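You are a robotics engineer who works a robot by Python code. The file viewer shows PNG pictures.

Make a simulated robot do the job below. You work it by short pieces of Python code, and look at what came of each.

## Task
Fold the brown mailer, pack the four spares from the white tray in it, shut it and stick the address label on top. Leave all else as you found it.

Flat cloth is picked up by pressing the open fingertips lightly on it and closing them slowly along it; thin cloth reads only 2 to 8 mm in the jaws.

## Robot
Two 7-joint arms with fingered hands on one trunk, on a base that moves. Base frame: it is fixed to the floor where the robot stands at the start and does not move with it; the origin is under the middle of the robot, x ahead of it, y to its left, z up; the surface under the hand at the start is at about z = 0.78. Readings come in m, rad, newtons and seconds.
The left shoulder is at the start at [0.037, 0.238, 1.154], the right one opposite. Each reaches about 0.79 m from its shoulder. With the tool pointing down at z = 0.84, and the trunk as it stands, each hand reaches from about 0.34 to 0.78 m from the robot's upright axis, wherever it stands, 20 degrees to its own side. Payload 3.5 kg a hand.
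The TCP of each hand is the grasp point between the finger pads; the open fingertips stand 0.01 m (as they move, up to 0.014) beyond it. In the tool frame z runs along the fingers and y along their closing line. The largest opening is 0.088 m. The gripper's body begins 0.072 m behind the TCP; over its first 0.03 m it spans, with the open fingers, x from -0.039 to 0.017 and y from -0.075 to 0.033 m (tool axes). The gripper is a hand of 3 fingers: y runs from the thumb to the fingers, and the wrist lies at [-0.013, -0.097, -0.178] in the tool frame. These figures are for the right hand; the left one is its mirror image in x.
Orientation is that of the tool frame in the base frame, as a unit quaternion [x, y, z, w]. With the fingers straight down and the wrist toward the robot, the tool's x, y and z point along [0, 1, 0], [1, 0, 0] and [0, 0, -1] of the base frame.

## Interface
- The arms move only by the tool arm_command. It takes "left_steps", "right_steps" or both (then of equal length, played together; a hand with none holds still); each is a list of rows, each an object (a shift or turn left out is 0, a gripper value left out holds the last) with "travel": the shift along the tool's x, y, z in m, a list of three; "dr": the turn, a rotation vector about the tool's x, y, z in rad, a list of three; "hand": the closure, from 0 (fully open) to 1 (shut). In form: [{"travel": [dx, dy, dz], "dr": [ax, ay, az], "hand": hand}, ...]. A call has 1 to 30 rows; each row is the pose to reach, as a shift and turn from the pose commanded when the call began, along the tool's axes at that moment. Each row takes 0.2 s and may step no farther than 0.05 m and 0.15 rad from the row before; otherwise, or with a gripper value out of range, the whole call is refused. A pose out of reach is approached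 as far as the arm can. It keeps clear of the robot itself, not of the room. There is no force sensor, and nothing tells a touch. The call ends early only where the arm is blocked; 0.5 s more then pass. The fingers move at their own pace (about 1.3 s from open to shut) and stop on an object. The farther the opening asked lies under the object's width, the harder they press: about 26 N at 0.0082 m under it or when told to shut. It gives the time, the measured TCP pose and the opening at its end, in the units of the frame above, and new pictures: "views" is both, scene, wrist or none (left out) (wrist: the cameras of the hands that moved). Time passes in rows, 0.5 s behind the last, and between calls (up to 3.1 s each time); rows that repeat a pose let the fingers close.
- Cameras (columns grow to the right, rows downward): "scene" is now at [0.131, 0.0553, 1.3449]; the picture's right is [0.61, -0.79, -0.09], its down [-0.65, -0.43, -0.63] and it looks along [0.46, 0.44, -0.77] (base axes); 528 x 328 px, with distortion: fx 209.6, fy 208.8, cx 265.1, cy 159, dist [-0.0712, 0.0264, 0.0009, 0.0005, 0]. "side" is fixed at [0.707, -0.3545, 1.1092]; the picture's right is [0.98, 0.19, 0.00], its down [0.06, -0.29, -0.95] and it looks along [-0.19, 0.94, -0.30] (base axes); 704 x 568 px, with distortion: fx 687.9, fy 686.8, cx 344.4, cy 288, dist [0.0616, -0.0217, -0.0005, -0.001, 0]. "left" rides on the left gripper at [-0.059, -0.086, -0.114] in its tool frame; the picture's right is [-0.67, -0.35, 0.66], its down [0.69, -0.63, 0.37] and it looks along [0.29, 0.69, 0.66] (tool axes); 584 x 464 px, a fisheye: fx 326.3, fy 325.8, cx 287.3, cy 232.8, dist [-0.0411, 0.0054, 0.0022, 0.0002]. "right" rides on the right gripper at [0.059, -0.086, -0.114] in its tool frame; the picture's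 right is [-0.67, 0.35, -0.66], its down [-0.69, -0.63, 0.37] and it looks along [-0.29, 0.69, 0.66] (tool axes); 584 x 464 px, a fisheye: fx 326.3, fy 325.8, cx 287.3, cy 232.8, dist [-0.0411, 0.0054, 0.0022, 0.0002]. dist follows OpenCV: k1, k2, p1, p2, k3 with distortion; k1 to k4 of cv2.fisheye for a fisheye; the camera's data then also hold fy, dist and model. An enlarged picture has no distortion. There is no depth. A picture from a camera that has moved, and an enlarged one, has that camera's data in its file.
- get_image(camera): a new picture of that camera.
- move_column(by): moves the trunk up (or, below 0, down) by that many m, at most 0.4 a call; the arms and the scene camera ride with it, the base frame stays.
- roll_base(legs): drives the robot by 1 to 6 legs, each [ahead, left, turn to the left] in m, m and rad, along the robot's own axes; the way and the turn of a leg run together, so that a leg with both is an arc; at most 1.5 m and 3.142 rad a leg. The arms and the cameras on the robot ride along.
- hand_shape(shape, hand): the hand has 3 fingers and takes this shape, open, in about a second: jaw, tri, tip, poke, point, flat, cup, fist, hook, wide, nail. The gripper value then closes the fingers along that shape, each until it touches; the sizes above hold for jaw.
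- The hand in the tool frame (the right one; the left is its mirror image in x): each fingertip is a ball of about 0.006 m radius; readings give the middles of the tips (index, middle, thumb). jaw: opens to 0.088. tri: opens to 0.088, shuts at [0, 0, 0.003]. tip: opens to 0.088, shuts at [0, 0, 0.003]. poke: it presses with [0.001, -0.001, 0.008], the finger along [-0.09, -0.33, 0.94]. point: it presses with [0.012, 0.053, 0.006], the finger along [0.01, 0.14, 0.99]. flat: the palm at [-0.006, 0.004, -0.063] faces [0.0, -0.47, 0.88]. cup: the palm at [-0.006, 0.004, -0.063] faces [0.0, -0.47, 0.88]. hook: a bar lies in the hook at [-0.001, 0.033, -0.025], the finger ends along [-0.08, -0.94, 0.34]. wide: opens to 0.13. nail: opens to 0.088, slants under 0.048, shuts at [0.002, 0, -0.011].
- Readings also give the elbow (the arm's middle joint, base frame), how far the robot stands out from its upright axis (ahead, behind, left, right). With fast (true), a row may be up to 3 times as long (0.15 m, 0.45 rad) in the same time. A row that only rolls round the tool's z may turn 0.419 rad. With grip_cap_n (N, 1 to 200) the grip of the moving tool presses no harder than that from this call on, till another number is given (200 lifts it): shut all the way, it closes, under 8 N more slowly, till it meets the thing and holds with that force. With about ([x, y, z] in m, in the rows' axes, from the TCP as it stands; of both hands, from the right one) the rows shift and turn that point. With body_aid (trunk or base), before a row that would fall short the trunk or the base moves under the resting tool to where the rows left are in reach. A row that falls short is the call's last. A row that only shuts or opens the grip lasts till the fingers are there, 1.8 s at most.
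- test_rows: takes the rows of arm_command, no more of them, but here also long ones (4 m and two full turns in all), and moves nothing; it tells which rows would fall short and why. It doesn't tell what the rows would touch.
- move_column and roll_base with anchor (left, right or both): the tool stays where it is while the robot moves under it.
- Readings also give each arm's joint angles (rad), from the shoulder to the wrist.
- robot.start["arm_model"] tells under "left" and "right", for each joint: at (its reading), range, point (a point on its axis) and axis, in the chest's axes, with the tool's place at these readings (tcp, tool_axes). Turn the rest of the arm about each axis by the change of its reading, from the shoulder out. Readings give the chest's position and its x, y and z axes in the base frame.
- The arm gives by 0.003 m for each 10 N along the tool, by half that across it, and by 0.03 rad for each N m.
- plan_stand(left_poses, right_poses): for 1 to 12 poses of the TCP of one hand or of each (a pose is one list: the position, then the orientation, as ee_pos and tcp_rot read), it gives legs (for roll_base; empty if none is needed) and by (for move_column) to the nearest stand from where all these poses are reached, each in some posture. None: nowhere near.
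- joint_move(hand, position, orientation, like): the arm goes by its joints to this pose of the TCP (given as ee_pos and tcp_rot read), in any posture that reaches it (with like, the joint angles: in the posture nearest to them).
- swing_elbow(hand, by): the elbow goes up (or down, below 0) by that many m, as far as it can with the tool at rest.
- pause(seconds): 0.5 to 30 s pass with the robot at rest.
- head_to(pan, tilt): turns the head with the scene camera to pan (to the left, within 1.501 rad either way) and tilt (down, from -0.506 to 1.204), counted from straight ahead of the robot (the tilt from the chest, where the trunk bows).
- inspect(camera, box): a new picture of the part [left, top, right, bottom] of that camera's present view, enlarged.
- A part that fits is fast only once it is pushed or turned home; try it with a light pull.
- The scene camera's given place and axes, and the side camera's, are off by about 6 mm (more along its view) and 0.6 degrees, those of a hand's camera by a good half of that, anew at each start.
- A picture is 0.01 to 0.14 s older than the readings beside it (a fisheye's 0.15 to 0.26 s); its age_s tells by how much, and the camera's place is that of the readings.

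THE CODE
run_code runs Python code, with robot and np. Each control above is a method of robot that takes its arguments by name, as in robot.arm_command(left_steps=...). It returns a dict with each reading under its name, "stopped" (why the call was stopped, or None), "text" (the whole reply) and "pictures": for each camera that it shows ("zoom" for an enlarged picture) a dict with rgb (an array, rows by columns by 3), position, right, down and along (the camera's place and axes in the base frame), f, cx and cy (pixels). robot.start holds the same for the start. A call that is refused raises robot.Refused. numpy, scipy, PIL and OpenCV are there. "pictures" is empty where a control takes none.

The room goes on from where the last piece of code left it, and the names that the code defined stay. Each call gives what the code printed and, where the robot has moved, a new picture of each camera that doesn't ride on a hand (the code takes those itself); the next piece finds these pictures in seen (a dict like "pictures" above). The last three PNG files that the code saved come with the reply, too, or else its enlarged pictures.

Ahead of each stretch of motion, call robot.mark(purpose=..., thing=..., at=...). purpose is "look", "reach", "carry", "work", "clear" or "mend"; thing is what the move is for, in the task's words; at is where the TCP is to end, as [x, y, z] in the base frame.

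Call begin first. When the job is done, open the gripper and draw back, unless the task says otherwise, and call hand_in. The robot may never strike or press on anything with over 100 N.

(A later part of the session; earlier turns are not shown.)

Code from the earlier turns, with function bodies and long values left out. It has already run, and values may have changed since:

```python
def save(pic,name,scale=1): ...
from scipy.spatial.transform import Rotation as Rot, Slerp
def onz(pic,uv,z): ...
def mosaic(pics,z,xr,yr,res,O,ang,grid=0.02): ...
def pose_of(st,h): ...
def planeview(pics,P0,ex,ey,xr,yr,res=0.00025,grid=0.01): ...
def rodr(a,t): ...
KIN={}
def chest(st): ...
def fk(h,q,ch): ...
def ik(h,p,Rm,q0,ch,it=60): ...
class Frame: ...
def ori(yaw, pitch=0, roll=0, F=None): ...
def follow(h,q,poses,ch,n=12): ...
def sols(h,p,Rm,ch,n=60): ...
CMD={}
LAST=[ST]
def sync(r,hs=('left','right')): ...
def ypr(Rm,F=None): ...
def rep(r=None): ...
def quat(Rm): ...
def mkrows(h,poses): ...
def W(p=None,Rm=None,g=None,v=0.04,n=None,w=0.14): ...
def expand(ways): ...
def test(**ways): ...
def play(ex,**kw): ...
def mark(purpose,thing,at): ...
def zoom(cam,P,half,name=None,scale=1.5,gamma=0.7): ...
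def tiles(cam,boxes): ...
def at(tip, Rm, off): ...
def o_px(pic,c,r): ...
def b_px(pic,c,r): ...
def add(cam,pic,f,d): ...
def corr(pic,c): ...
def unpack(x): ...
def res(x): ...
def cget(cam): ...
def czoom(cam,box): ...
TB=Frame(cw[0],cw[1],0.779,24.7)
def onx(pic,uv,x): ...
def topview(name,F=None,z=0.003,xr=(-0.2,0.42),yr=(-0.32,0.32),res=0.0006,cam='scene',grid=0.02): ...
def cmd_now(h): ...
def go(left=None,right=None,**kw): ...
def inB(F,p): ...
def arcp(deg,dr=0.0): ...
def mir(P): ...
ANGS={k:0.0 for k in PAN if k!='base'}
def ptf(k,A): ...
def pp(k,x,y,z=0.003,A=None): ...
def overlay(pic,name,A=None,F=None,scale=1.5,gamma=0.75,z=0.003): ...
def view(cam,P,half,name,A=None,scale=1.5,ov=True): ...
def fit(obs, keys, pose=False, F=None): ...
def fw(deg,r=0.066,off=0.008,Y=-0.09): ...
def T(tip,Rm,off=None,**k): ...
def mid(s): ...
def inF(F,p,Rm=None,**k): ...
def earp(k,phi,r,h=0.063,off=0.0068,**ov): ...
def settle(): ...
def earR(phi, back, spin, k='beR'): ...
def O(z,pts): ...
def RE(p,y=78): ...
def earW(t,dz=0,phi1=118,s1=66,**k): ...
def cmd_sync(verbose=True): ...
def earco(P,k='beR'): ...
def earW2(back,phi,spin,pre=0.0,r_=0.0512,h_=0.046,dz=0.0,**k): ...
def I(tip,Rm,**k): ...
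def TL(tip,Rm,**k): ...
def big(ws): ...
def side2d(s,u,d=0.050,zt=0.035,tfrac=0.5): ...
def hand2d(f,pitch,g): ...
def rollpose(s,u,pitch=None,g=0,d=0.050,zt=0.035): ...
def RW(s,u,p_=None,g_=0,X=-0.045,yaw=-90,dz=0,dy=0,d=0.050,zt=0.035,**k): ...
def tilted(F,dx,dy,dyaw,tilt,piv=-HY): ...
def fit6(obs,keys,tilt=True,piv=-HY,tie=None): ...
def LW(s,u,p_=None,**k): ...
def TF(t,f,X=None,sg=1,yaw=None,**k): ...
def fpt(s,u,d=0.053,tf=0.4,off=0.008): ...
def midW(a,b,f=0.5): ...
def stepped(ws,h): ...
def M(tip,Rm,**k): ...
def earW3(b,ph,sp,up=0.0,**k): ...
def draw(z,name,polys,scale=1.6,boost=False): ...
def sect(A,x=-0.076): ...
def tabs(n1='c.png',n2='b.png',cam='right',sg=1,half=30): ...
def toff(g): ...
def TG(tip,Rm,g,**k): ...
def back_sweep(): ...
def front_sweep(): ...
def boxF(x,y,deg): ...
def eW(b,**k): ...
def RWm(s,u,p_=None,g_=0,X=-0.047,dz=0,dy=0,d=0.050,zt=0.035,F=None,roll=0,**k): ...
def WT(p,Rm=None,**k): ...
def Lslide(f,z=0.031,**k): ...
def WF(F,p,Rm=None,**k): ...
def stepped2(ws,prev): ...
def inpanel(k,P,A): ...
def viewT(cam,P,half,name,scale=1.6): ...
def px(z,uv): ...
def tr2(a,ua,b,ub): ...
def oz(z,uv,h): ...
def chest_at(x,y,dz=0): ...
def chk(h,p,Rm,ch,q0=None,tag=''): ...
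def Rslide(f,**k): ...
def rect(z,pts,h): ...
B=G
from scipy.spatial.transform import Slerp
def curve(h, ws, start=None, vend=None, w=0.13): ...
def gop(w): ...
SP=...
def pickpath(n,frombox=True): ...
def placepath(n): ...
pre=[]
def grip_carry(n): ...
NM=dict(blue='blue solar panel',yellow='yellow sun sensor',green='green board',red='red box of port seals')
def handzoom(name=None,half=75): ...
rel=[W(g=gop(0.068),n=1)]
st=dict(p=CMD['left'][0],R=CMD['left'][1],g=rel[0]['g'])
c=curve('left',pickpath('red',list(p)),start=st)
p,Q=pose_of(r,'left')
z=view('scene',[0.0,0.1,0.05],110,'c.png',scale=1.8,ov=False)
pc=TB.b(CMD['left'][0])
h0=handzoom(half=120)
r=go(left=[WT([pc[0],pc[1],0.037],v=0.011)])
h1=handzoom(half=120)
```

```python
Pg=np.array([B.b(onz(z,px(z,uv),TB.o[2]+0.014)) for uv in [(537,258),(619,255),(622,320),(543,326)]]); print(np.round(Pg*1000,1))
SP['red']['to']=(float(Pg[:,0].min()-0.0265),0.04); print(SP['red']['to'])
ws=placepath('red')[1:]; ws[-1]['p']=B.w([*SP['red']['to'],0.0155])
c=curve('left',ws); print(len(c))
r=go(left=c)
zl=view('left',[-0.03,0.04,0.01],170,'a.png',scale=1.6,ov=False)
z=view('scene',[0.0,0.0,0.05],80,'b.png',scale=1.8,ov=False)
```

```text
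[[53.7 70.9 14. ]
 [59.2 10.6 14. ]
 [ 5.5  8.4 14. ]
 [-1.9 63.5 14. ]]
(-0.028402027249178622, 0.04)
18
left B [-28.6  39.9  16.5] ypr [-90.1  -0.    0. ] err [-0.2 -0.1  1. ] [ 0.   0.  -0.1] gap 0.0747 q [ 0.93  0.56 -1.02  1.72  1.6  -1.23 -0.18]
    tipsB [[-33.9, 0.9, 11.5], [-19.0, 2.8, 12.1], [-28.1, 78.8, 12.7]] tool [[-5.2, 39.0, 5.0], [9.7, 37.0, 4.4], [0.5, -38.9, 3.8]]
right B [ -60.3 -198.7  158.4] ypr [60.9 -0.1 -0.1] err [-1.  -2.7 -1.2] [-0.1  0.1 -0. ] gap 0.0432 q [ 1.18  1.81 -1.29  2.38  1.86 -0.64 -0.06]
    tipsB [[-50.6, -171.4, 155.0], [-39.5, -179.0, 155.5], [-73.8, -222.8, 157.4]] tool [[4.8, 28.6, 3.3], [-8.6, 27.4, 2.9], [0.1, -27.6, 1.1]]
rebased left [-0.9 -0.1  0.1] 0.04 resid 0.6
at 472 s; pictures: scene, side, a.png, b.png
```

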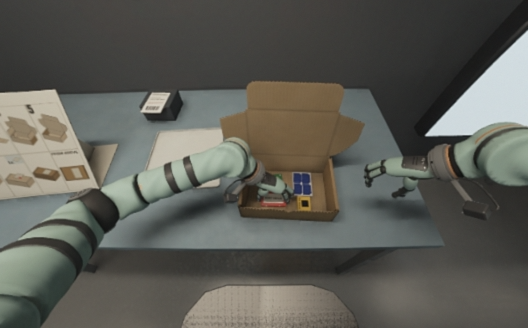

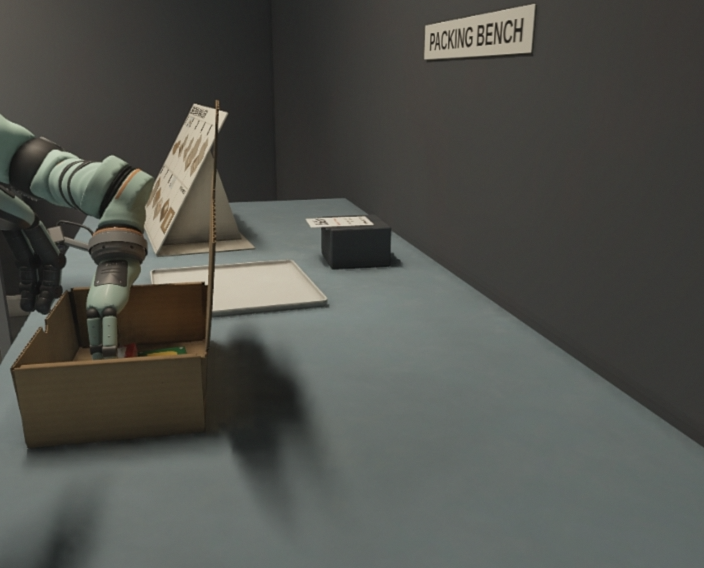

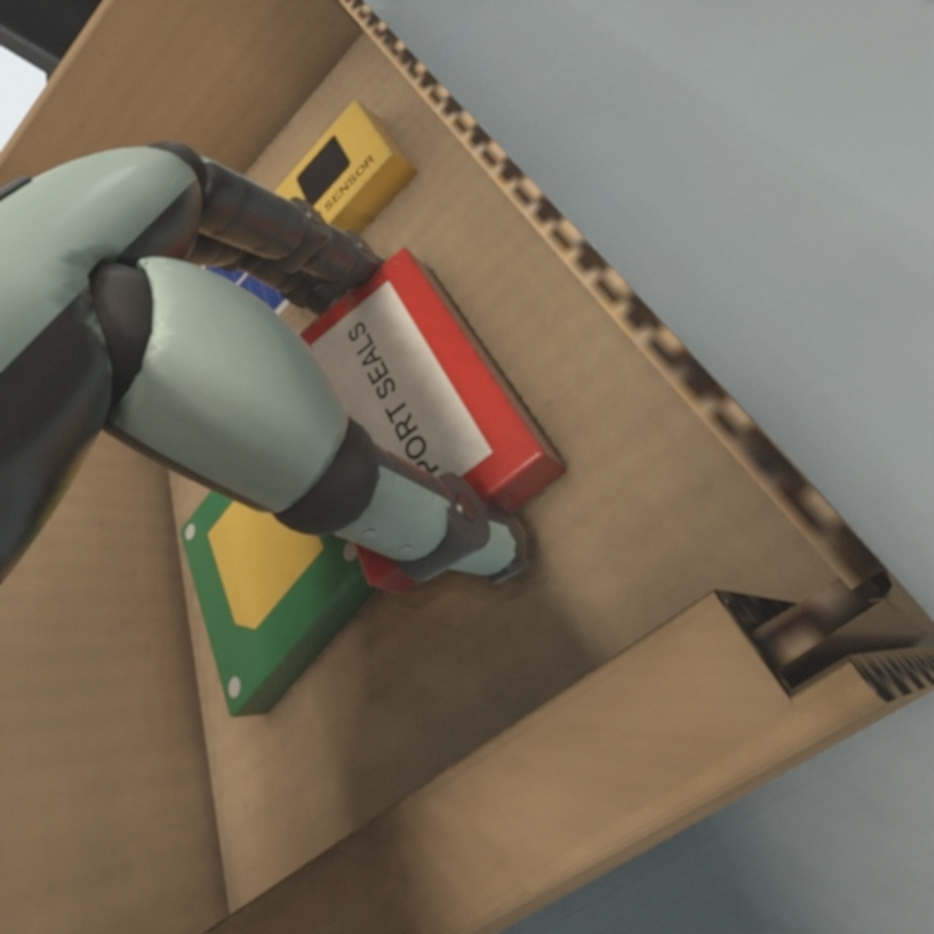

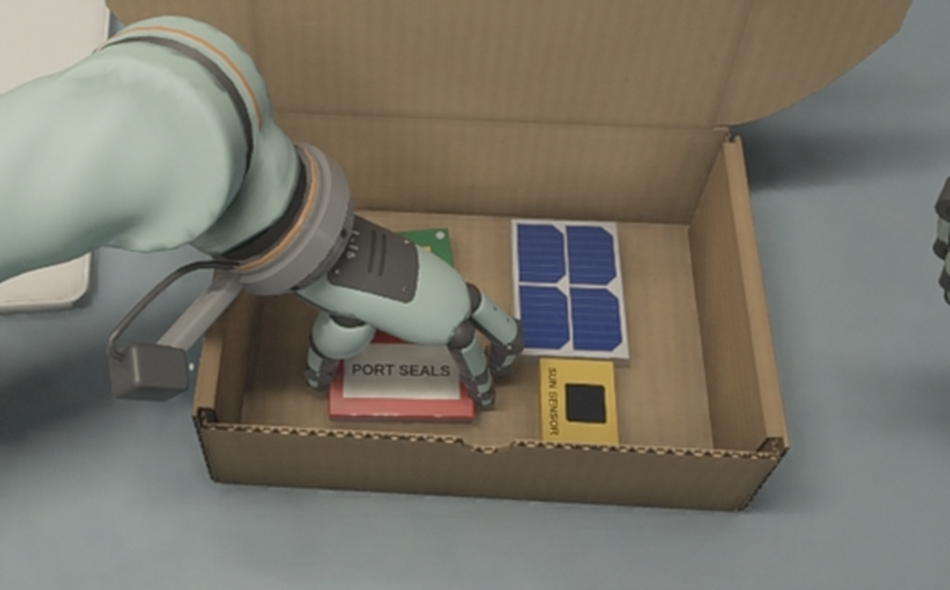

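```python
def lidA(beta,tau=0,phi=0,back=None):
    back=ANGS['back'] if back is None else back
    return dict(ANGS,back=back,lid=180-beta-back,tuck=tau,dL=phi,dR=phi)
def tuckP(A,c,Y=0.0,off=0.0):   # off: out from the mid-plane, towards the outer face
    return pp('tuck',0.309+c,Y,0.0015-off,A)
def tuckW(beta,tau,pitch,c=0.056,Y=0.01,up=0.0,**k):
    Rm=ori(0,pitch); p=tuckP(lidA(beta,tau),c+up,Y)
    return T(p,Rm,off=[0,0,0.003],**k)
def flapW(sg,beta,phi,phih,sig,pit,a=0.113,w_=0.047,back=None,da=0,dw=0,dn=0,**k):
    key='dL' if sg>0 else 'dR'
    def fr(ph):
        Rk,t=ptf(key,lidA(beta,0,ph,back)); return Rk[:,0],sg*Rk[:,1],Rk[:,2]
    ea,ew,n=fr(phih); s=np.radians(sig); z=-(np.cos(s)*ea+np.sin(s)*ew); y=n
    p_=np.radians(pit); z2=z*np.cos(p_)+y*np.sin(p_); y2=y*np.cos(p_)-z*np.sin(p_)
    Rm=B.R@np.column_stack([np.cross(y2,z2),y2,z2])
    P=pp(key,0.157+a+da,sg*(0.1125+w_+dw),0.0015+dn,lidA(beta,0,phi,back))
    return T(P,Rm,off=[0,0,0.003],**k)
b0=180-ANGS['back']; print(b0)
p=B.b(CMD['left'][0])
toTuck=[W([p[0],p[1],0.06],v=0.025),W([-0.03,0.045,0.14],ori(-75,0),g=gop(0.06)),W([0.0,0.04,0.26],ori(-40,5)),W([0.05,0.02,0.335],ori(-12,8),g=gop(0.045)),tuckW(b0,0,8,up=0.04,v=0.025),tuckW(b0,0,8,v=0.015)]
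fold=[tuckW(b0-1,t_,p_,v=0.012) for t_,p_ in [(15,18),(30,28),(50,42),(70,56),(85,66),(98,75)]]
ease=[tuckW(b0-1,t_,p_,v=0.015) for t_,p_ in [(80,63),(58,48)]]
def flapseq(sg):
    pre=[flapW(sg,b0,8,30,15,-10,da=0.055,dw=0.015,g=gop(0.05)),flapW(sg,b0,8,30,15,-10,v=0.015)]
    fo=[flapW(sg,b0-1,ph,phh,15,pt,v=0.01) for ph,phh,pt in [(25,42,-5),(45,56,2),(65,70,9),(82,82,15),(96,90,20)]]
    lo=[flapW(sg,be,96,90,15,20,v=0.012) for be in (85,75,65,55,45,38,32)]
    return pre,fo,lo
for x in toTuck+fold: print(np.round(B.b(x['p'])*1000),ypr(x['R']))
pre,fo,lo=flapseq(1)
for x in pre+fo+lo: print(np.round(B.b(x['p'])*1000),ypr(x['R']))
test(left=big(toTuck+fold+ease))
mid=[W([0.02,0.08,0.30],ori(-40,25)),W([0.03,0.16,0.29],ori(-100,0,5))]
test(left=big(toTuck[1:2]+toTuck[-1:]+fold[-1:]+ease[-1:]+mid+pre+fo[1::2]+lo[::2]))
pre,fo,lo=flapseq(-1)
test(right=big([W([0.0,-0.2,0.25],ori(105,-5,-5))]+pre+fo+lo))
```

```text
95.47202329150487
Traceback (most recent call last):
  File "code192", line 28, in <module>
    for x in toTuck+fold: print(np.round(B.b(x['p'])*1000),ypr(x['R']))
                                                           ~~~^^^^^^^^
  File "code11", line 9, in ypr
    e=Rot.from_matrix(F.R.T@Rm@RD.T).as_euler('ZXY',degrees=True); return np.round([e[0],-e[2],e[1]],1)
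                      ~~~~~^~~
ValueError: matmul: Input operand 1 does not have enough dimensions (has 0, gufunc core with signature (n?,k),(k,m?)->(n?,m?) requires 1)
at 472 s; pictures: none, as the robot has not moved
```

```python
def show(ws):
    for x in ws: print(None if x['p'] is None else np.round(B.b(x['p'])*1000),None if x['R'] is None else ypr(x['R']),x['g'])
show(toTuck+fold)
pre,fo,lo=flapseq(1)
show(pre+fo+lo)
test(left=big(toTuck+fold+ease))
mid=[W([0.02,0.08,0.30],ori(-40,25)),W([0.03,0.16,0.29],ori(-100,0,5))]
test(left=big(toTuck[1:2]+toTuck[-1:]+fold[-1:]+ease[-1:]+mid+pre+fo[1::2]+lo[::2]))
pre,fo,lo=flapseq(-1)
test(right=big([W([0.0,-0.2,0.25],ori(105,-5,-5))]+pre+fo+lo))
```

```text
[-29.  40.  60.] None None
[-30.  45. 140.] [-75.  -0.   0.] 0.3181818181818181
[ -0.  40. 260.] [-40.   5.   0.] None
[ 50.  20. 335.] [-12.   8.  -0.] 0.48863636363636365
[109.  10. 329.] [-0.  8.  0.] None
[106.  10. 289.] [-0.  8.  0.] None
[ 87.  10. 289.] [-0. 18.  0.] None
[ 73.  10. 284.] [-0. 28.  0.] None
[ 56.  10. 272.] [-0. 42.  0.] None
[ 45.  10. 256.] [-0. 56.  0.] None
[ 40.  10. 241.] [-0. 66.  0.] None
[ 39.  10. 228.] [-0. 75.  0.] None
[ 93. 174. 250.] [-148.9   -5.2   12.2] 0.43181818181818177
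[ 90. 159. 195.] [-148.9   -5.2   12.2] None
[ 75. 155. 196.] [-137.2   -1.6   12. ] None
[ 62. 146. 198.] [-123.4    4.5   11.3] None
[ 52. 133. 198.] [-109.7   10.6   10.8] None
[ 48. 120. 198.] [-97.9  15.6  10.6] None
[ 48. 109. 198.] [-90.   20.   10.5] None
[ 29. 109. 190.] [-90.  20.  20.] None
[ 10. 109. 179.] [-90.  20.  30.] None
[ -6. 109. 164.] [-90.  20.  40.] None
[-19. 109. 147.] [-90.  20.  50.] None
[-29. 109. 128.] [-90.  20.  60.] None
[-34. 109. 113.] [-90.  20.  67.] None
[-37. 109. 100.] [-90.  20.  73.] None
TEST rows 14 every row is in reach
left fingertips at the last pose, as now bent (base frame): [[0.418, 0.327, 1.071], [0.41, 0.339, 1.07], [0.366, 0.312, 1.013]]
TEST rows 14 every row is in reach
left fingertips at the last pose, as now bent (base frame): [[0.275, 0.341, 0.877], [0.278, 0.345, 0.89], [0.272, 0.419, 0.874]]
TEST rows 15 right hand would fall short: row 2 (row 2: joint 5 at its end (1 is at the shoulder); short by 0.013 m and 0.105 rad; another posture of the arm reaches the last pose; with body_aid the robot looks for a place from which the rows are in reach)
right fingertips at the last pose, as now bent (base frame): [[0.332, 0.201, 0.877], [0.335, 0.202, 0.89], [0.369, 0.159, 0.876]]
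at 472 s; pictures: scene, side
```

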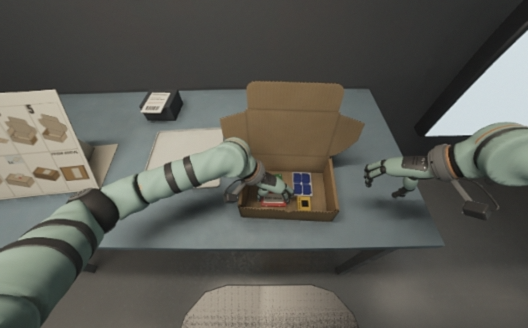

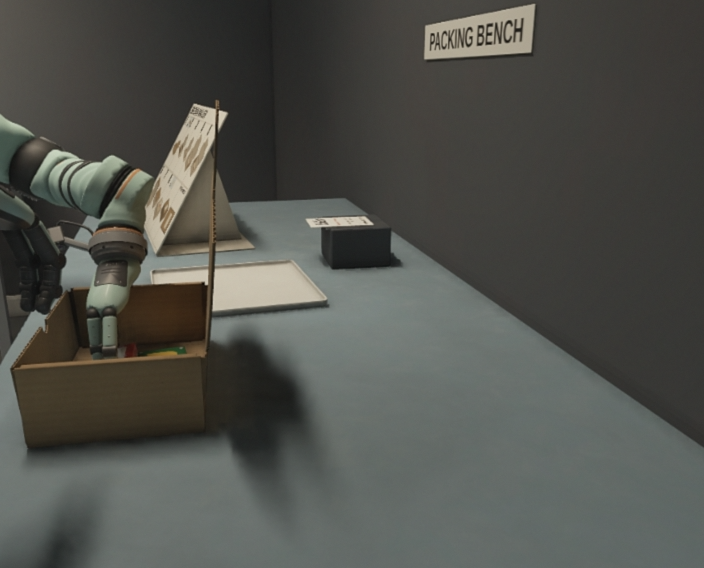

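```python
def tq(**ways):
    ex=expand(ways); kw={}
    for h in ex:
        P=ex[h]
        if len(P)>30: P=[P[int(round(i))] for i in np.linspace(0,len(P)-1,30)]
        kw[h+'_steps']=mkrows(h,P)
    return robot.test_rows(**kw)['text'].split('\n')[0][:150]
ch=(np.array(LAST[0]['chest position']),np.array(LAST[0]['chest axes']).T)
for phh,sig,pit in [(30,15,-10),(30,30,-10),(30,45,-10),(30,15,-25),(40,15,-10),(40,30,-10),(40,30,-20),(50,15,-10),(50,30,0),(30,45,0),(20,45,-10)]:
    pre=[flapW(-1,b0,8,phh,sig,pit,a=0.116,w_=0.04,da=0.05,dw=0.015),flapW(-1,b0,8,phh,sig,pit,a=0.116,w_=0.04)]
    print(phh,sig,pit,ypr(pre[1]['R']),tq(right=big([W([0.0,-0.2,0.25],ori(105,-5,-5))]+pre)))
    q=chk('right',pre[1]['p'],pre[1]['R'],ch,[1.6,1.2,-1.5,1.2,2.6,-1.5,-0.5])
for h,sg in (('left',1),('right',-1)):
    x=flapW(sg,b0,8,30,15,-10)
    print(h,[(round(m,2),np.round(q,2).tolist()) for m,q,e in sols(h,x['p'],x['R'],ch,n=30)[:5]])
```

```text
30 15 -10 [148.9  -5.2 -12.2] right hand would fall short: row 2 (row 2: joint 5 at its end (1 is at the shoulder); short by 0.009 m and 0.07 rad; another posture of the arm reache
 right e 0.2 q [ 1.48  1.06 -1.24  1.34  2.82 -1.91 -1.4 ] marg 0.04 wr [293. 181. 383.] d 0.495
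30 30 -10 [147.5  -4.7 -27.2] every row is in reach
 right e 0.1 q [ 1.34  1.18 -1.13  1.47  2.78 -1.65 -1.66] marg 0.08 wr [265. 141. 369.] d 0.474
30 45 -10 [145.6  -3.6 -42.1] every row is in reach
 right e 0.1 q [ 1.17  1.26 -1.01  1.56  2.81 -1.43 -1.96] marg 0.05 wr [239. 105. 342.] d 0.459
30 15 -25 [148.9 -20.2 -12.2] every row is in reach
 right e 0.0 q [ 1.53  1.15 -1.29  1.61  2.5  -1.64 -1.34] marg 0.36 wr [249. 208. 397.] d 0.45
40 15 -10 [139.   -5.7 -11.4] every row is in reach
 right e 0.0 q [ 1.48  1.11 -1.26  1.41  2.75 -1.75 -1.31] marg 0.11 wr [281. 176. 384.] d 0.484
40 30 -10 [137.8  -5.3 -26.4] every row is in reach
 right e 0.0 q [ 1.35  1.24 -1.16  1.57  2.68 -1.46 -1.57] marg 0.18 wr [246. 141. 370.] d 0.455
40 30 -20 [137.8 -15.3 -26.4] every row is in reach
 right e 0.0 q [ 1.4   1.3  -1.21  1.73  2.45 -1.28 -1.47] marg 0.42 wr [219. 162. 380.] d 0.425
50 15 -10 [129.2  -6.4 -10.8] every row is in reach
 right e 0.0 q [ 1.49  1.15 -1.28  1.49  2.68 -1.6  -1.21] marg 0.19 wr [268. 174. 385.] d 0.471
50 30 0 [128.2   3.9 -25.8] every row is in reach
 right e 0.0 q [ 1.29  1.24 -1.12  1.52  2.78 -1.45 -1.54] marg 0.08 wr [252. 123. 357.] d 0.465
30 45 0 [145.6   6.4 -42.1] right hand would fall short: row 2 (row 2: joint 5 at its end (1 is at the shoulder); short by 0.005 m and 0.052 rad; another posture of the arm reach
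 right e 0.1 q [ 1.01  1.04 -0.64  1.35  2.86 -1.9  -1.71] marg 0.0 wr [271.  96. 329.] d 0.494
20 45 -10 [155.1  -3.  -42.9] every row is in reach
 right e 0.1 q [ 1.12  1.14 -0.86  1.42  2.86 -1.75 -1.91] marg 0.0 wr [264. 105. 340.] d 0.483
left [(np.float64(0.81), [1.47, 0.7, -1.04, 1.16, -1.82, 2.05, 0.53]), (np.float64(0.78), [1.45, 0.69, -1.01, 1.16, -1.86, 2.08, 0.52]), (np.float64(0.78), [1.45, 0.69, -1.01, 1.16, -1.86, 2.08, 0.52]), (np.float64(0.72), [1.87, 0.75, -1.84, 1.17, -1.0, 1.63, 0.45]), (np.float64(0.66), [1.91, 0.74, -1.91, 1.16, -0.93, 1.61, 0.42])]
right [(np.float64(1.02), [1.54, 1.09, -1.36, 1.35, -1.45, 1.84, 0.5]), (np.float64(0.95), [1.47, 1.07, -1.23, 1.35, -1.55, 1.91, 0.5]), (np.float64(0.93), [1.44, 1.06, -1.19, 1.35, -1.59, 1.94, 0.5]), (np.float64(0.53), [1.19, 0.9, -0.68, 1.34, -2.14, 2.33, 0.39]), (np.float64(0.28), [2.02, -0.1, 2.2, 1.34, 0.41, 2.58, -1.29])]
at 472 s; pictures: scene, side
```

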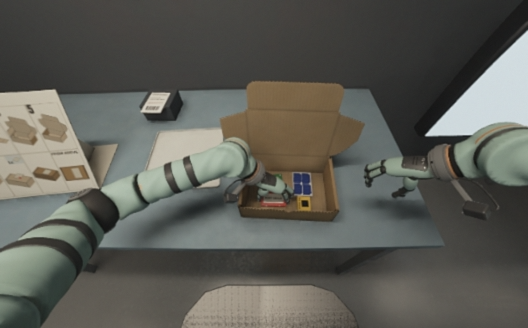

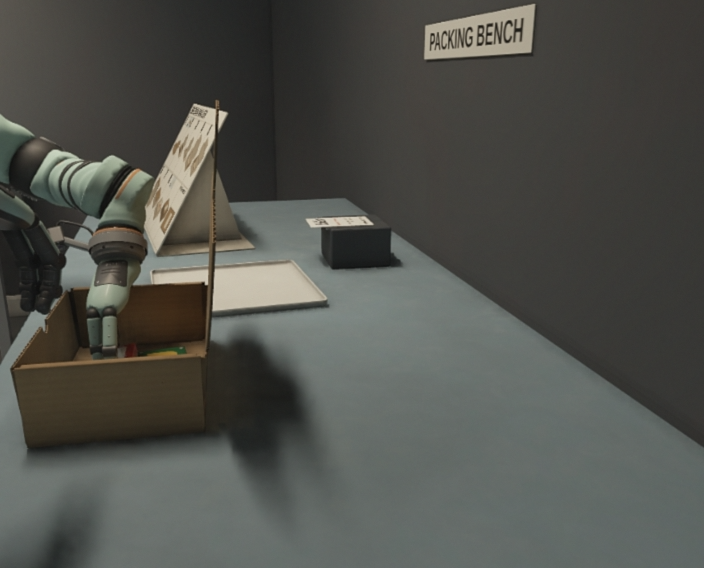

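```python
FA=dict(a=0.115,w_=0.041)
def flapseq(sg,b0=b0):
    pre=[flapW(sg,b0,10,34,20,-18,da=0.05,dw=0.018,g=gop(0.05),**FA),flapW(sg,b0,10,34,20,-18,v=0.015,**FA)]
    fo=[flapW(sg,b0-db,ph,phh,sig,pt,v=0.01,**FA) for db,ph,phh,sig,pt in [(0.5,27,46,19,-12),(1,46,59,18,-4),(2,65,71,17,4),(3,82,82,16,11),(5,97,90,15,17)]]
    lo=[flapW(sg,be,97,90,sig,20,v=0.012,**FA) for be,sig in [(83,14),(74,13),(65,12),(55,12),(45,12),(38,12),(32,12)]]
    return pre,fo,lo
pre,fo,lo=flapseq(-1)
print(tq(right=big([W([0.0,-0.2,0.25],ori(105,-8,-8))]+pre+fo+lo)))
q=[1.6,1.2,-1.5,1.2,2.6,-1.5,-0.5]
for x in pre+fo+lo[::2]: q=chk('right',x['p'],x['R'],ch,q)
pre,fo,lo=flapseq(1)
print(tq(left=big(toTuck[1:2]+toTuck[-1:]+fold[-1:]+ease[-1:]+mid+pre+fo[1::2]+lo[::2])))
q=LAST[0]['left_joint angles']
for x in toTuck[1:]+fold[1::2]+ease+mid+pre+fo[1::2]+lo[::2]: q=chk('left',x['p'],x['R'],ch,q)
```

```text
every row is in reach
 right e 0.0 q [ 1.55  1.23 -1.23  1.54  2.72 -1.74 -1.37] marg 0.15 wr [254. 162. 438.] d 0.462
 right e 0.0 q [ 1.47  1.18 -1.25  1.57  2.6  -1.6  -1.42] marg 0.27 wr [253. 180. 388.] d 0.456
 right e 0.0 q [ 1.46  1.22 -1.26  1.62  2.61 -1.5  -1.28] marg 0.26 wr [243. 175. 385.] d 0.446
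 right e 0.0 q [ 1.42  1.27 -1.25  1.68  2.62 -1.36 -1.17] marg 0.24 wr [230. 165. 377.] d 0.435
 right e 0.0 q [ 1.37  1.32 -1.23  1.77  2.61 -1.17 -1.11] marg 0.25 wr [211. 157. 366.] d 0.417
 right e 0.0 q [ 1.31  1.37 -1.21  1.86  2.56 -0.95 -1.06] marg 0.3 wr [189. 153. 353.] d 0.398
 right e 0.0 q [ 1.24  1.41 -1.19  1.95  2.51 -0.73 -1.08] marg 0.35 wr [167. 152. 338.] d 0.378
 right e 0.1 q [ 1.11  1.46 -1.12  2.05  2.49 -0.59 -1.26] marg 0.37 wr [139. 147. 321.] d 0.355
 right e 0.0 q [ 0.93  1.54 -1.11  2.27  2.21 -0.23 -1.51] marg 0.25 wr [ 73. 150. 283.] d 0.301
 right e 0.1 q [ 0.65  1.51 -1.11  2.36  1.81  0.16 -1.85] marg 0.15 wr [ 13. 154. 217.] d 0.277
 right e 0.1 q [ 0.47  1.4  -1.09  2.3   1.42  0.34 -1.93] marg 0.21 wr [-12. 155. 165.] d 0.292
every row is in reach
 left e 0.1 q [ 1.12  0.7  -0.95  2.01  1.61 -1.36  0.42] marg 0.5 wr [125. 550. 318.] d 0.364
 left e 0.0 q [ 1.43  0.75 -0.93  2.13  1.53 -1.62  1.35] marg 0.39 wr [ 89. 532. 429.] d 0.336
 left e 0.2 q [ 1.77  0.65 -1.05  1.89  1.65 -1.93  1.93] marg 0.62 wr [ 97. 467. 498.] d 0.39
 left e 0.1 q [ 1.81  0.52 -1.11  1.6   1.59 -1.95  1.98] marg 0.91 wr [150. 430. 492.] d 0.451
 left e 0.0 q [ 1.74  0.51 -1.15  1.65  1.51 -1.92  2.02] marg 0.86 wr [146. 430. 452.] d 0.44
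 left e 0.0 q [ 1.73  0.54 -1.31  1.98  1.23 -2.1   2.41] marg 0.53 wr [ 64. 434. 396.] d 0.371
 left e 0.0 q [ 1.59  0.41 -1.58  2.09  0.86 -2.59  2.86] marg 0.14 wr [  4. 438. 275.] d 0.346
 left e 0.0 q [ 1.44  0.32 -1.75  1.92  0.49 -2.75  2.98] marg 0.03 wr [  3. 438. 181.] d 0.385
 left e 0.0 q [ 1.55  0.38 -1.66  2.05  0.77 -2.7   2.96] marg 0.04 wr [ -0. 438. 241.] d 0.355
 left e 0.0 q [ 1.79  0.46 -1.62  2.1   1.08 -2.43  2.9 ] marg 0.1 wr [ 15. 437. 313.] d 0.343
 left e 0.2 q [ 2.2   1.15 -1.91  2.31  0.66 -0.66  1.88] marg 0.2 wr [ 74. 606. 420.] d 0.29
 left e 0.0 q [ 2.54  0.86 -2.56  1.7  -0.04  1.01  1.04] marg 0.01 wr [218. 659. 468.] d 0.431
 left e 0.0 q [ 2.35  0.69 -2.52  1.38 -0.27  1.28  0.27] marg 0.04 wr [282. 638. 438.] d 0.49
 left e 0.0 q [ 2.27  0.62 -2.51  1.4  -0.2   1.14  0.29] marg 0.05 wr [279. 620. 388.] d 0.487
 left e 0.1 q [ 2.28  0.7  -2.51  1.53  0.03  1.    0.55] marg 0.05 wr [257. 637. 377.] d 0.463
 left e 0.0 q [ 2.25  0.83 -2.45  1.73  0.41  0.71  0.6 ] marg 0.11 wr [218. 654. 353.] d 0.424
 left e 0.0 q [ 2.06  1.03 -2.23  1.95  0.7   0.41  0.3 ] marg 0.33 wr [169. 666. 321.] d 0.378
 left e 0.0 q [ 1.46  1.23 -1.6   2.19  0.81 -0.09 -0.08] marg 0.32 wr [103. 670. 283.] d 0.32
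 left e 0.0 q [ 0.79  1.13 -1.11  2.29  0.33 -0.29 -0.18] marg 0.22 wr [ 43. 674. 217.] d 0.295
 left e 0.0 q [ 0.5   1.01 -0.98  2.24 -0.01 -0.19 -0.34] marg 0.27 wr [ 18. 675. 164.] d 0.308
at 472 s; pictures: scene, side
```

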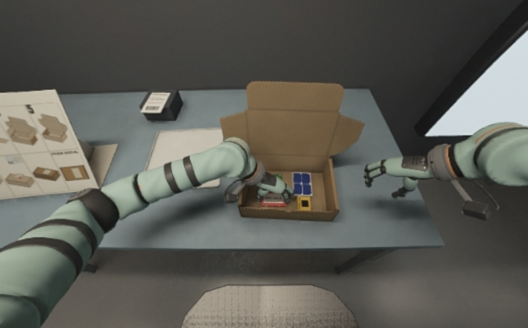

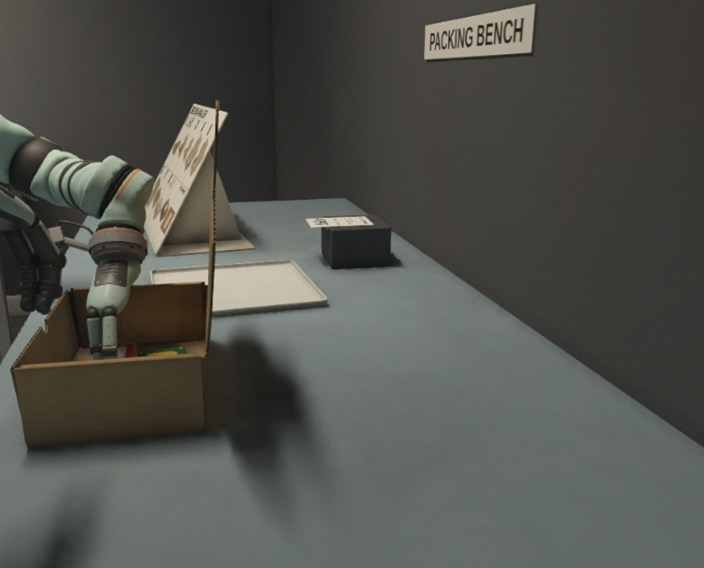

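```python
def tuckS(sg,beta,tau,tauh,sig,c=0.052,Y=0.088,out=0.0,thumb_out=False,**k):
    # pinch near the tuck's side corner; sig: 0 from the free edge, 90 from the side edge
    Rk,t=ptf('tuck',lidA(beta,tauh)); ec=Rk[:,0]; ey=sg*Rk[:,1]; n=Rk[:,2]; s=np.radians(sig)
    z=-(np.cos(s)*ec+np.sin(s)*ey); y=n if thumb_out else -n
    Rm=B.R@np.column_stack([np.cross(y,z),y,z]); P=tuckP(lidA(beta,tau),c,sg*Y)-out*z
    return T(P,Rm,off=[0,0,0.003],**k)
def chain(h,ws,q=None,verbose=False):
    q=LAST[0][h+'_joint angles'] if q is None else q; out=[]
    prev=dict(p=CMD[h][0],R=CMD[h][1])
    for x in ws:
        for f in (0.33,0.67,1.0):
            y=midW(prev,x,f); q,e=ik(h,y['p'],y['R'],q,ch,it=80)
        m=np.minimum(q-KIN[h]['rng'][:,0],KIN[h]['rng'][:,1]-q); out.append((round(e*1000),round(float(m.min()),2),int(m.argmin())+1)); prev=x
        if verbose: print(np.round(q,2))
    return out
for h,sg in (('left',1),('right',-1)):
    up=[W([-0.03,0.045,0.14],ori(-75,0))] if sg>0 else []
    for sig,Y,c in ((0,0.05,0.056),(35,0.08,0.056),(60,0.088,0.05),(80,0.09,0.048)):
        for to in (False,True):
            ws=up+[tuckS(sg,b0,0,15,sig,c,Y,out=0.05,thumb_out=to)]+[tuckS(sg,b0,t_,th,sig,c,Y,thumb_out=to) for t_,th in [(0,15),(50,48),(98,80),(58,55)]]
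            pre,fo,lo=flapseq(sg)
            print(h,sig,to,chain(h,ws+pre),tq(**{h:big(ws+pre)})[:60])
```

```text
left 0 False [(0, 0.5, 4), (0, 0.75, 4), (0, 0.74, 4), (0, 0.33, 4), (0, 0.18, 7), (0, 0.31, 4), (0, 0.72, 3), (0, 0.72, 3)] every row is in reach
left 0 True [(0, 0.5, 4), (473, 0.0, 3), (481, 0.0, 3), (553, 0.0, 3), (655, 0.0, 3), (574, 0.0, 3), (580, 0.0, 3), (593, 0.0, 3)] left hand would fall short: row 2, 3, 4 (row 2: joint 5 at i
left 35 False [(0, 0.5, 4), (0, 0.52, 4), (0, 0.55, 4), (0, 0.22, 4), (0, 0.42, 4), (0, 0.22, 4), (0, 0.57, 3), (0, 0.57, 3)] every row is in reach
left 35 True [(0, 0.5, 4), (79, 0.0, 5), (32, 0.0, 5), (0, 0.38, 6), (0, 0.32, 6), (0, 0.22, 6), (0, 0.35, 5), (0, 0.48, 6)] left hand would fall short: row 2, 3 (row 2: joint 5 at its 
left 60 False [(0, 0.5, 4), (0, 0.55, 4), (0, 0.57, 4), (0, 0.43, 4), (0, 0.66, 4), (0, 0.45, 4), (0, 0.7, 3), (0, 0.7, 3)] every row is in reach
left 60 True [(0, 0.5, 4), (86, 0.0, 5), (39, 0.0, 5), (0, 0.24, 6), (0, 0.06, 6), (0, 0.16, 6), (0, 0.34, 5), (0, 0.47, 6)] left hand would fall short: row 2, 3 (row 2: joint 5 at its 
left 80 False [(0, 0.5, 4), (0, 0.66, 4), (0, 0.66, 4), (0, 0.65, 4), (0, 0.93, 4), (0, 0.69, 4), (0, 0.8, 3), (0, 0.79, 3)] every row is in reach
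left 80 True [(0, 0.5, 4), (145, 0.0, 5), (79, 0.0, 5), (0, 0.18, 5), (0, 0.11, 6), (0, 0.24, 6), (0, 0.35, 5), (0, 0.51, 5)] left hand would fall short: row 2, 3, 4 (row 2: joint 5 at i
right 0 False [(0, 0.51, 4), (0, 0.5, 4), (0, 0.09, 4), (0, 0.03, 7), (0, 0.08, 4), (0, 0.92, 3), (0, 0.91, 3)] every row is in reach
right 0 True [(146, 0.0, 5), (91, 0.0, 5), (0, 0.52, 5), (0, 0.22, 4), (0, 0.55, 4), (0, 0.07, 5), (0, 0.17, 5)] right hand would fall short: row 1, 2, 3 (row 1: joint 5 at 
right 35 False [(0, 0.39, 4), (0, 0.39, 4), (0, 0.07, 4), (0, 0.29, 4), (0, 0.08, 4), (0, 0.98, 4), (0, 0.95, 4)] every row is in reach
right 35 True [(122, 0.0, 5), (67, 0.0, 5), (0, 0.51, 5), (0, 0.16, 4), (0, 0.49, 4), (0, 0.2, 5), (0, 0.34, 5)] right hand would fall short: row 1, 2, 3 (row 1: joint 5 at 
right 60 False [(0, 0.34, 5), (0, 0.37, 5), (0, 0.31, 4), (0, 0.55, 4), (0, 0.33, 4), (0, 0.68, 3), (0, 0.68, 3)] every row is in reach
right 60 True [(149, 0.0, 5), (88, 0.0, 5), (0, 0.29, 5), (0, 0.4, 4), (0, 0.4, 5), (0, 0.24, 5), (0, 0.39, 5)] right hand would fall short: row 1, 2, 3 (row 1: joint 5 at 
right 80 False [(0, 0.01, 5), (0, 0.02, 5), (0, 0.04, 5), (0, 0.02, 5), (0, 0.04, 5), (0, 0.24, 5), (0, 0.39, 5)] every row is in reach
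right 80 True [(225, 0.0, 5), (129, 0.0, 5), (0, 0.05, 5), (0, 0.29, 7), (0, 0.15, 5), (0, 0.23, 5), (0, 0.38, 5)] right hand would fall short: row 1, 2, 3 (row 1: joint 5 at
at 472 s; pictures: scene, side
```

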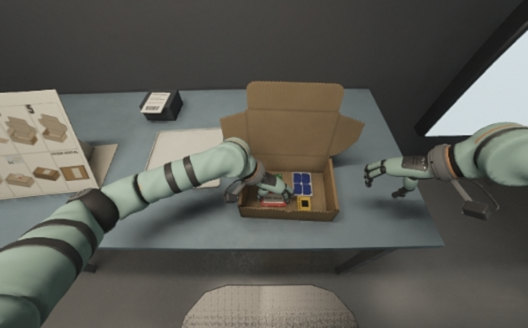

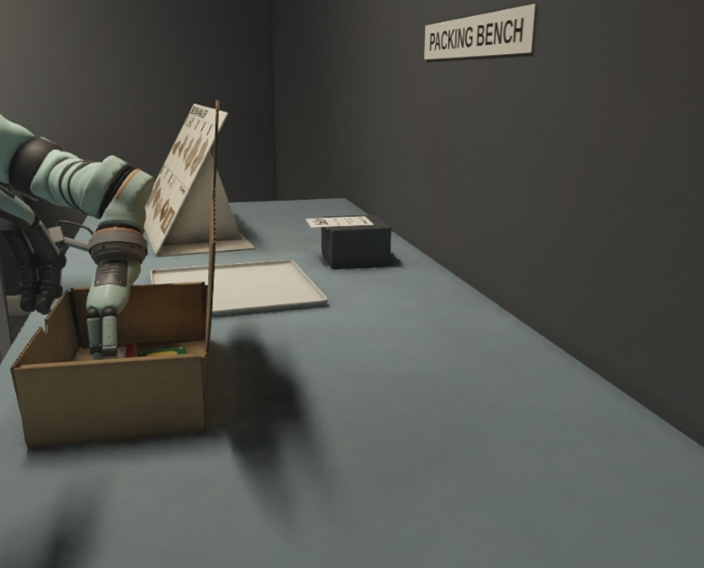

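```python
p=B.b(CMD['left'][0])
TS=lambda tau,th,db=0,**k: tuckS(1,b0-db,tau,th,60,0.05,0.087,**k)
Rpre=TS(0,10)['R']; R0=CMD['left'][1]
def Rmix(a,b,f): return Slerp([0,1],Rot.from_matrix([a,b]))(f).as_matrix()
rel=[W(g=gop(0.083),n=1)]
st=dict(p=CMD['left'][0],R=R0,g=rel[0]['g'])
ws=[W([p[0],p[1],0.06],v=0.025),W([-0.028,0.048,0.125],Rmix(R0,Rpre,0.08),v=0.035),W([0.0,0.10,0.23],Rmix(R0,Rpre,0.5),g=gop(0.06)),W([0.06,0.145,0.305],Rmix(R0,Rpre,0.88),g=gop(0.045)),TS(0,10,out=0.05,v=0.025),TS(0,10,v=0.016)]
c=curve('left',ws,start=st); print(len(c),tq(left=c))
mark('reach','tuck flap of the mailer',B.b(c[-1]['p']))
go(left=rel+c,grip_cap_n=200)
A=lidA(b0)
z=view('scene',[0.05,0.0,0.15],130,'a.png',A,scale=1.8)
sd=view('side',[0.08,0.0,0.24],130,'b.png',A,scale=1.3)
zl=view('left',tuckP(A,0.05,0.087),150,'c.png',A,scale=1.5)
```

```text
20 every row is in reach
left B [105.9  89.2 282. ] ypr [ -7.5   8.6 -59.4] err [ 0.5 -0.4  0.1] [ 0.4  0.1 -0.1] gap 0.0451 q [ 1.    0.86 -0.65  1.92  1.26 -0.85  1.63]
    tipsB [[132.9, 83.5, 286.2], [134.8, 91.7, 274.9], [77.1, 86.7, 278.5]] tool [[-4.7, 27.2, 3.8], [9.3, 28.2, 2.5], [-0.2, -29.0, 2.8]]
right B [ -60.1 -198.5  158.5] ypr [60.9 -0.1 -0.1] err [-0.8 -2.5 -1.1] [-0.1  0.1 -0. ] gap 0.0432 q [ 1.18  1.81 -1.29  2.38  1.86 -0.64 -0.06]
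    tipsB [[-50.4, -171.2, 155.1], [-39.3, -178.7, 155.6], [-73.6, -222.6, 157.5]] tool [[4.8, 28.6, 3.3], [-8.6, 27.4, 2.9], [0.1, -27.6, 1.1]]
rebased left [ 0.8 -0.6 -0.3] 0.08 resid 0.9
at 478 s; pictures: scene, side, a.png, b.png, c.png
```

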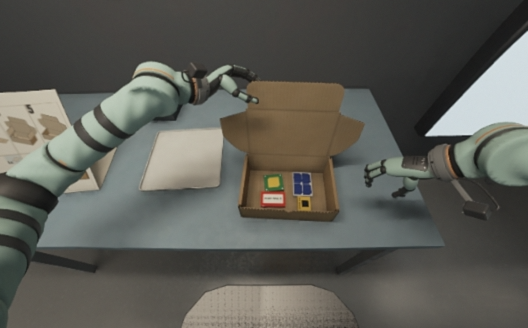

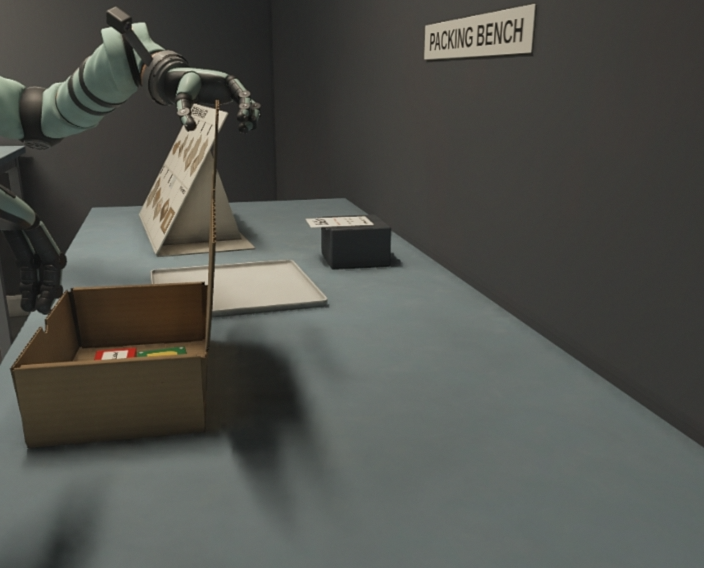

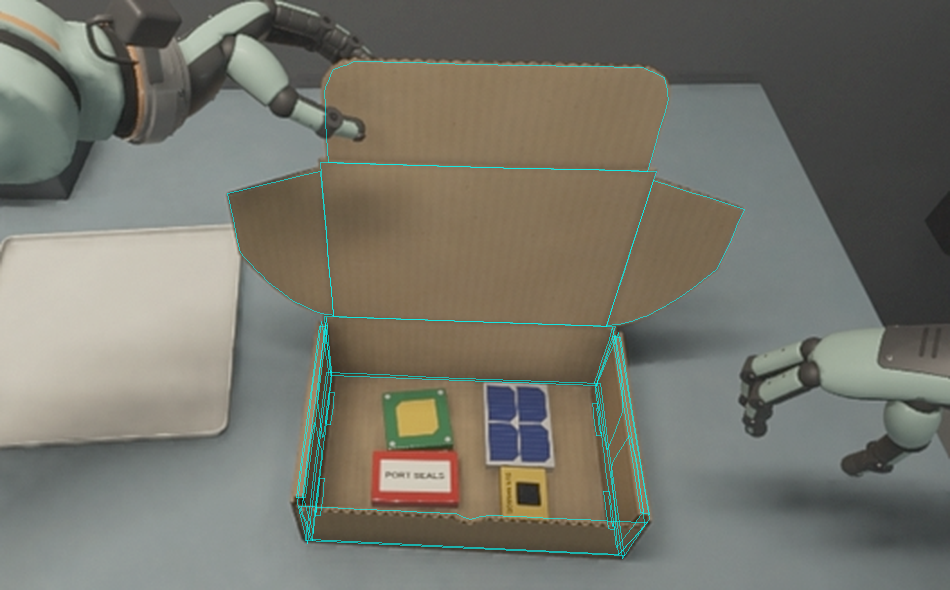

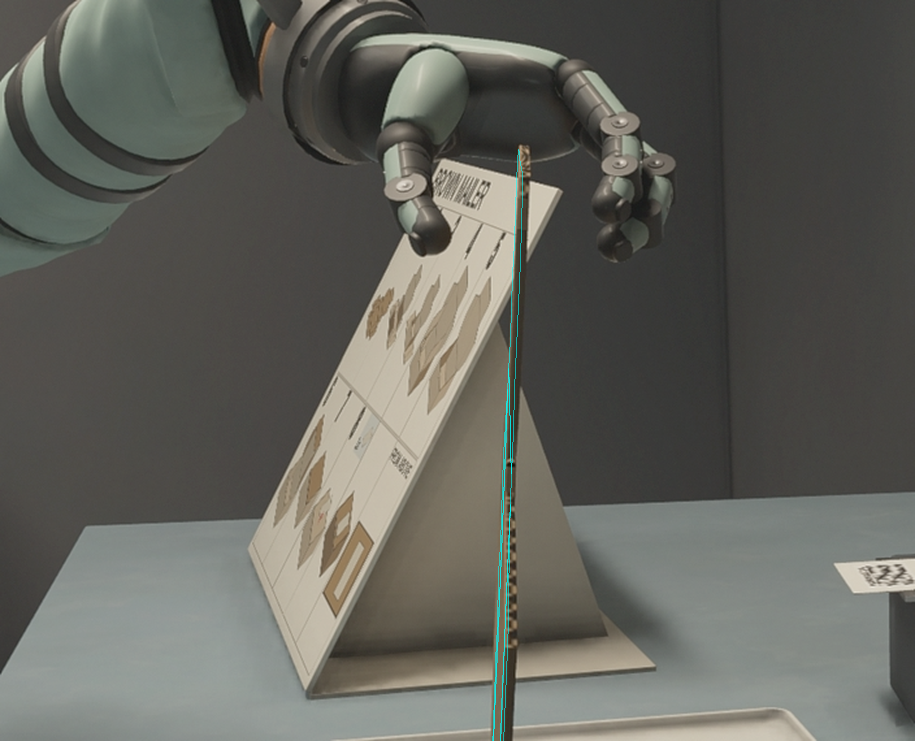

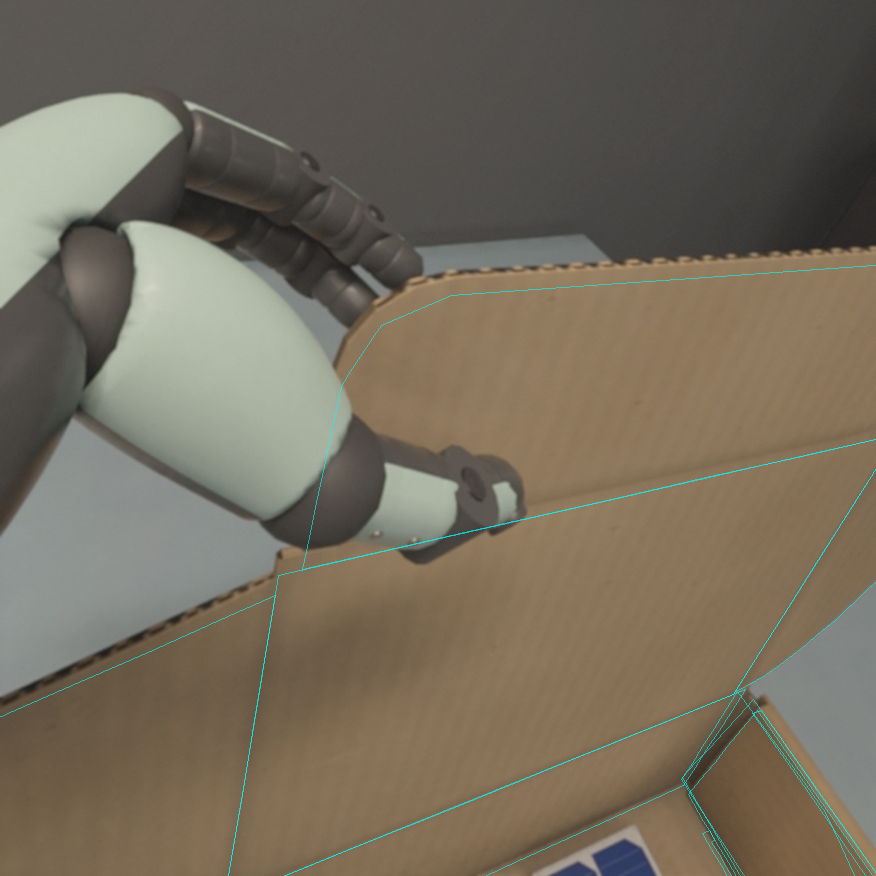

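```python
f1=[TS(t_,th,v=0.012,w=0.1) for t_,th in [(8,22),(22,34),(40,48)]]
for x in f1: x['p']=x['p']-np.array([0,0,0.001])
mark('work','tuck flap of the mailer',B.b(TS(98,85)['p']))
go(left=[W(g=1.0,n=1),W(n=1)]+f1)
A=lidA(b0,40)
sd=view('side',[0.08,0.0,0.2],190,'b.png',A,scale=1.3)
z=view('scene',[0.05,0.0,0.15],130,'a.png',A,scale=1.8)
```

```text
left B [ 68.3  91.6 278.3] ypr [-49.6  61.6 -39.8] err [-3.1  2.   6.4] [-0.2  0.  -0. ] gap 0.0 q [ 0.62  0.72 -0.51  2.09  0.56 -0.37  1.24]
    tipsB [[69.7, 85.0, 284.6], [75.5, 95.6, 272.2], [62.3, 86.7, 277.6]] tool [[-6.5, 5.3, 3.9], [10.1, 1.2, 1.1], [-5.5, -4.9, 2.5]]
right B [ -60.7 -198.3  159.5] ypr [60.9  0.  -0.1] err [-1.3 -2.3 -0.1] [-0.  0. -0.] gap 0.0432 q [ 1.18  1.8  -1.29  2.38  1.86 -0.64 -0.06]
    tipsB [[-51.0, -170.9, 156.2], [-39.8, -178.5, 156.6], [-74.2, -222.3, 158.4]] tool [[4.8, 28.6, 3.3], [-8.6, 27.4, 2.9], [0.1, -27.6, 1.1]]
at 482 s; pictures: scene, side, b.png, a.png
```

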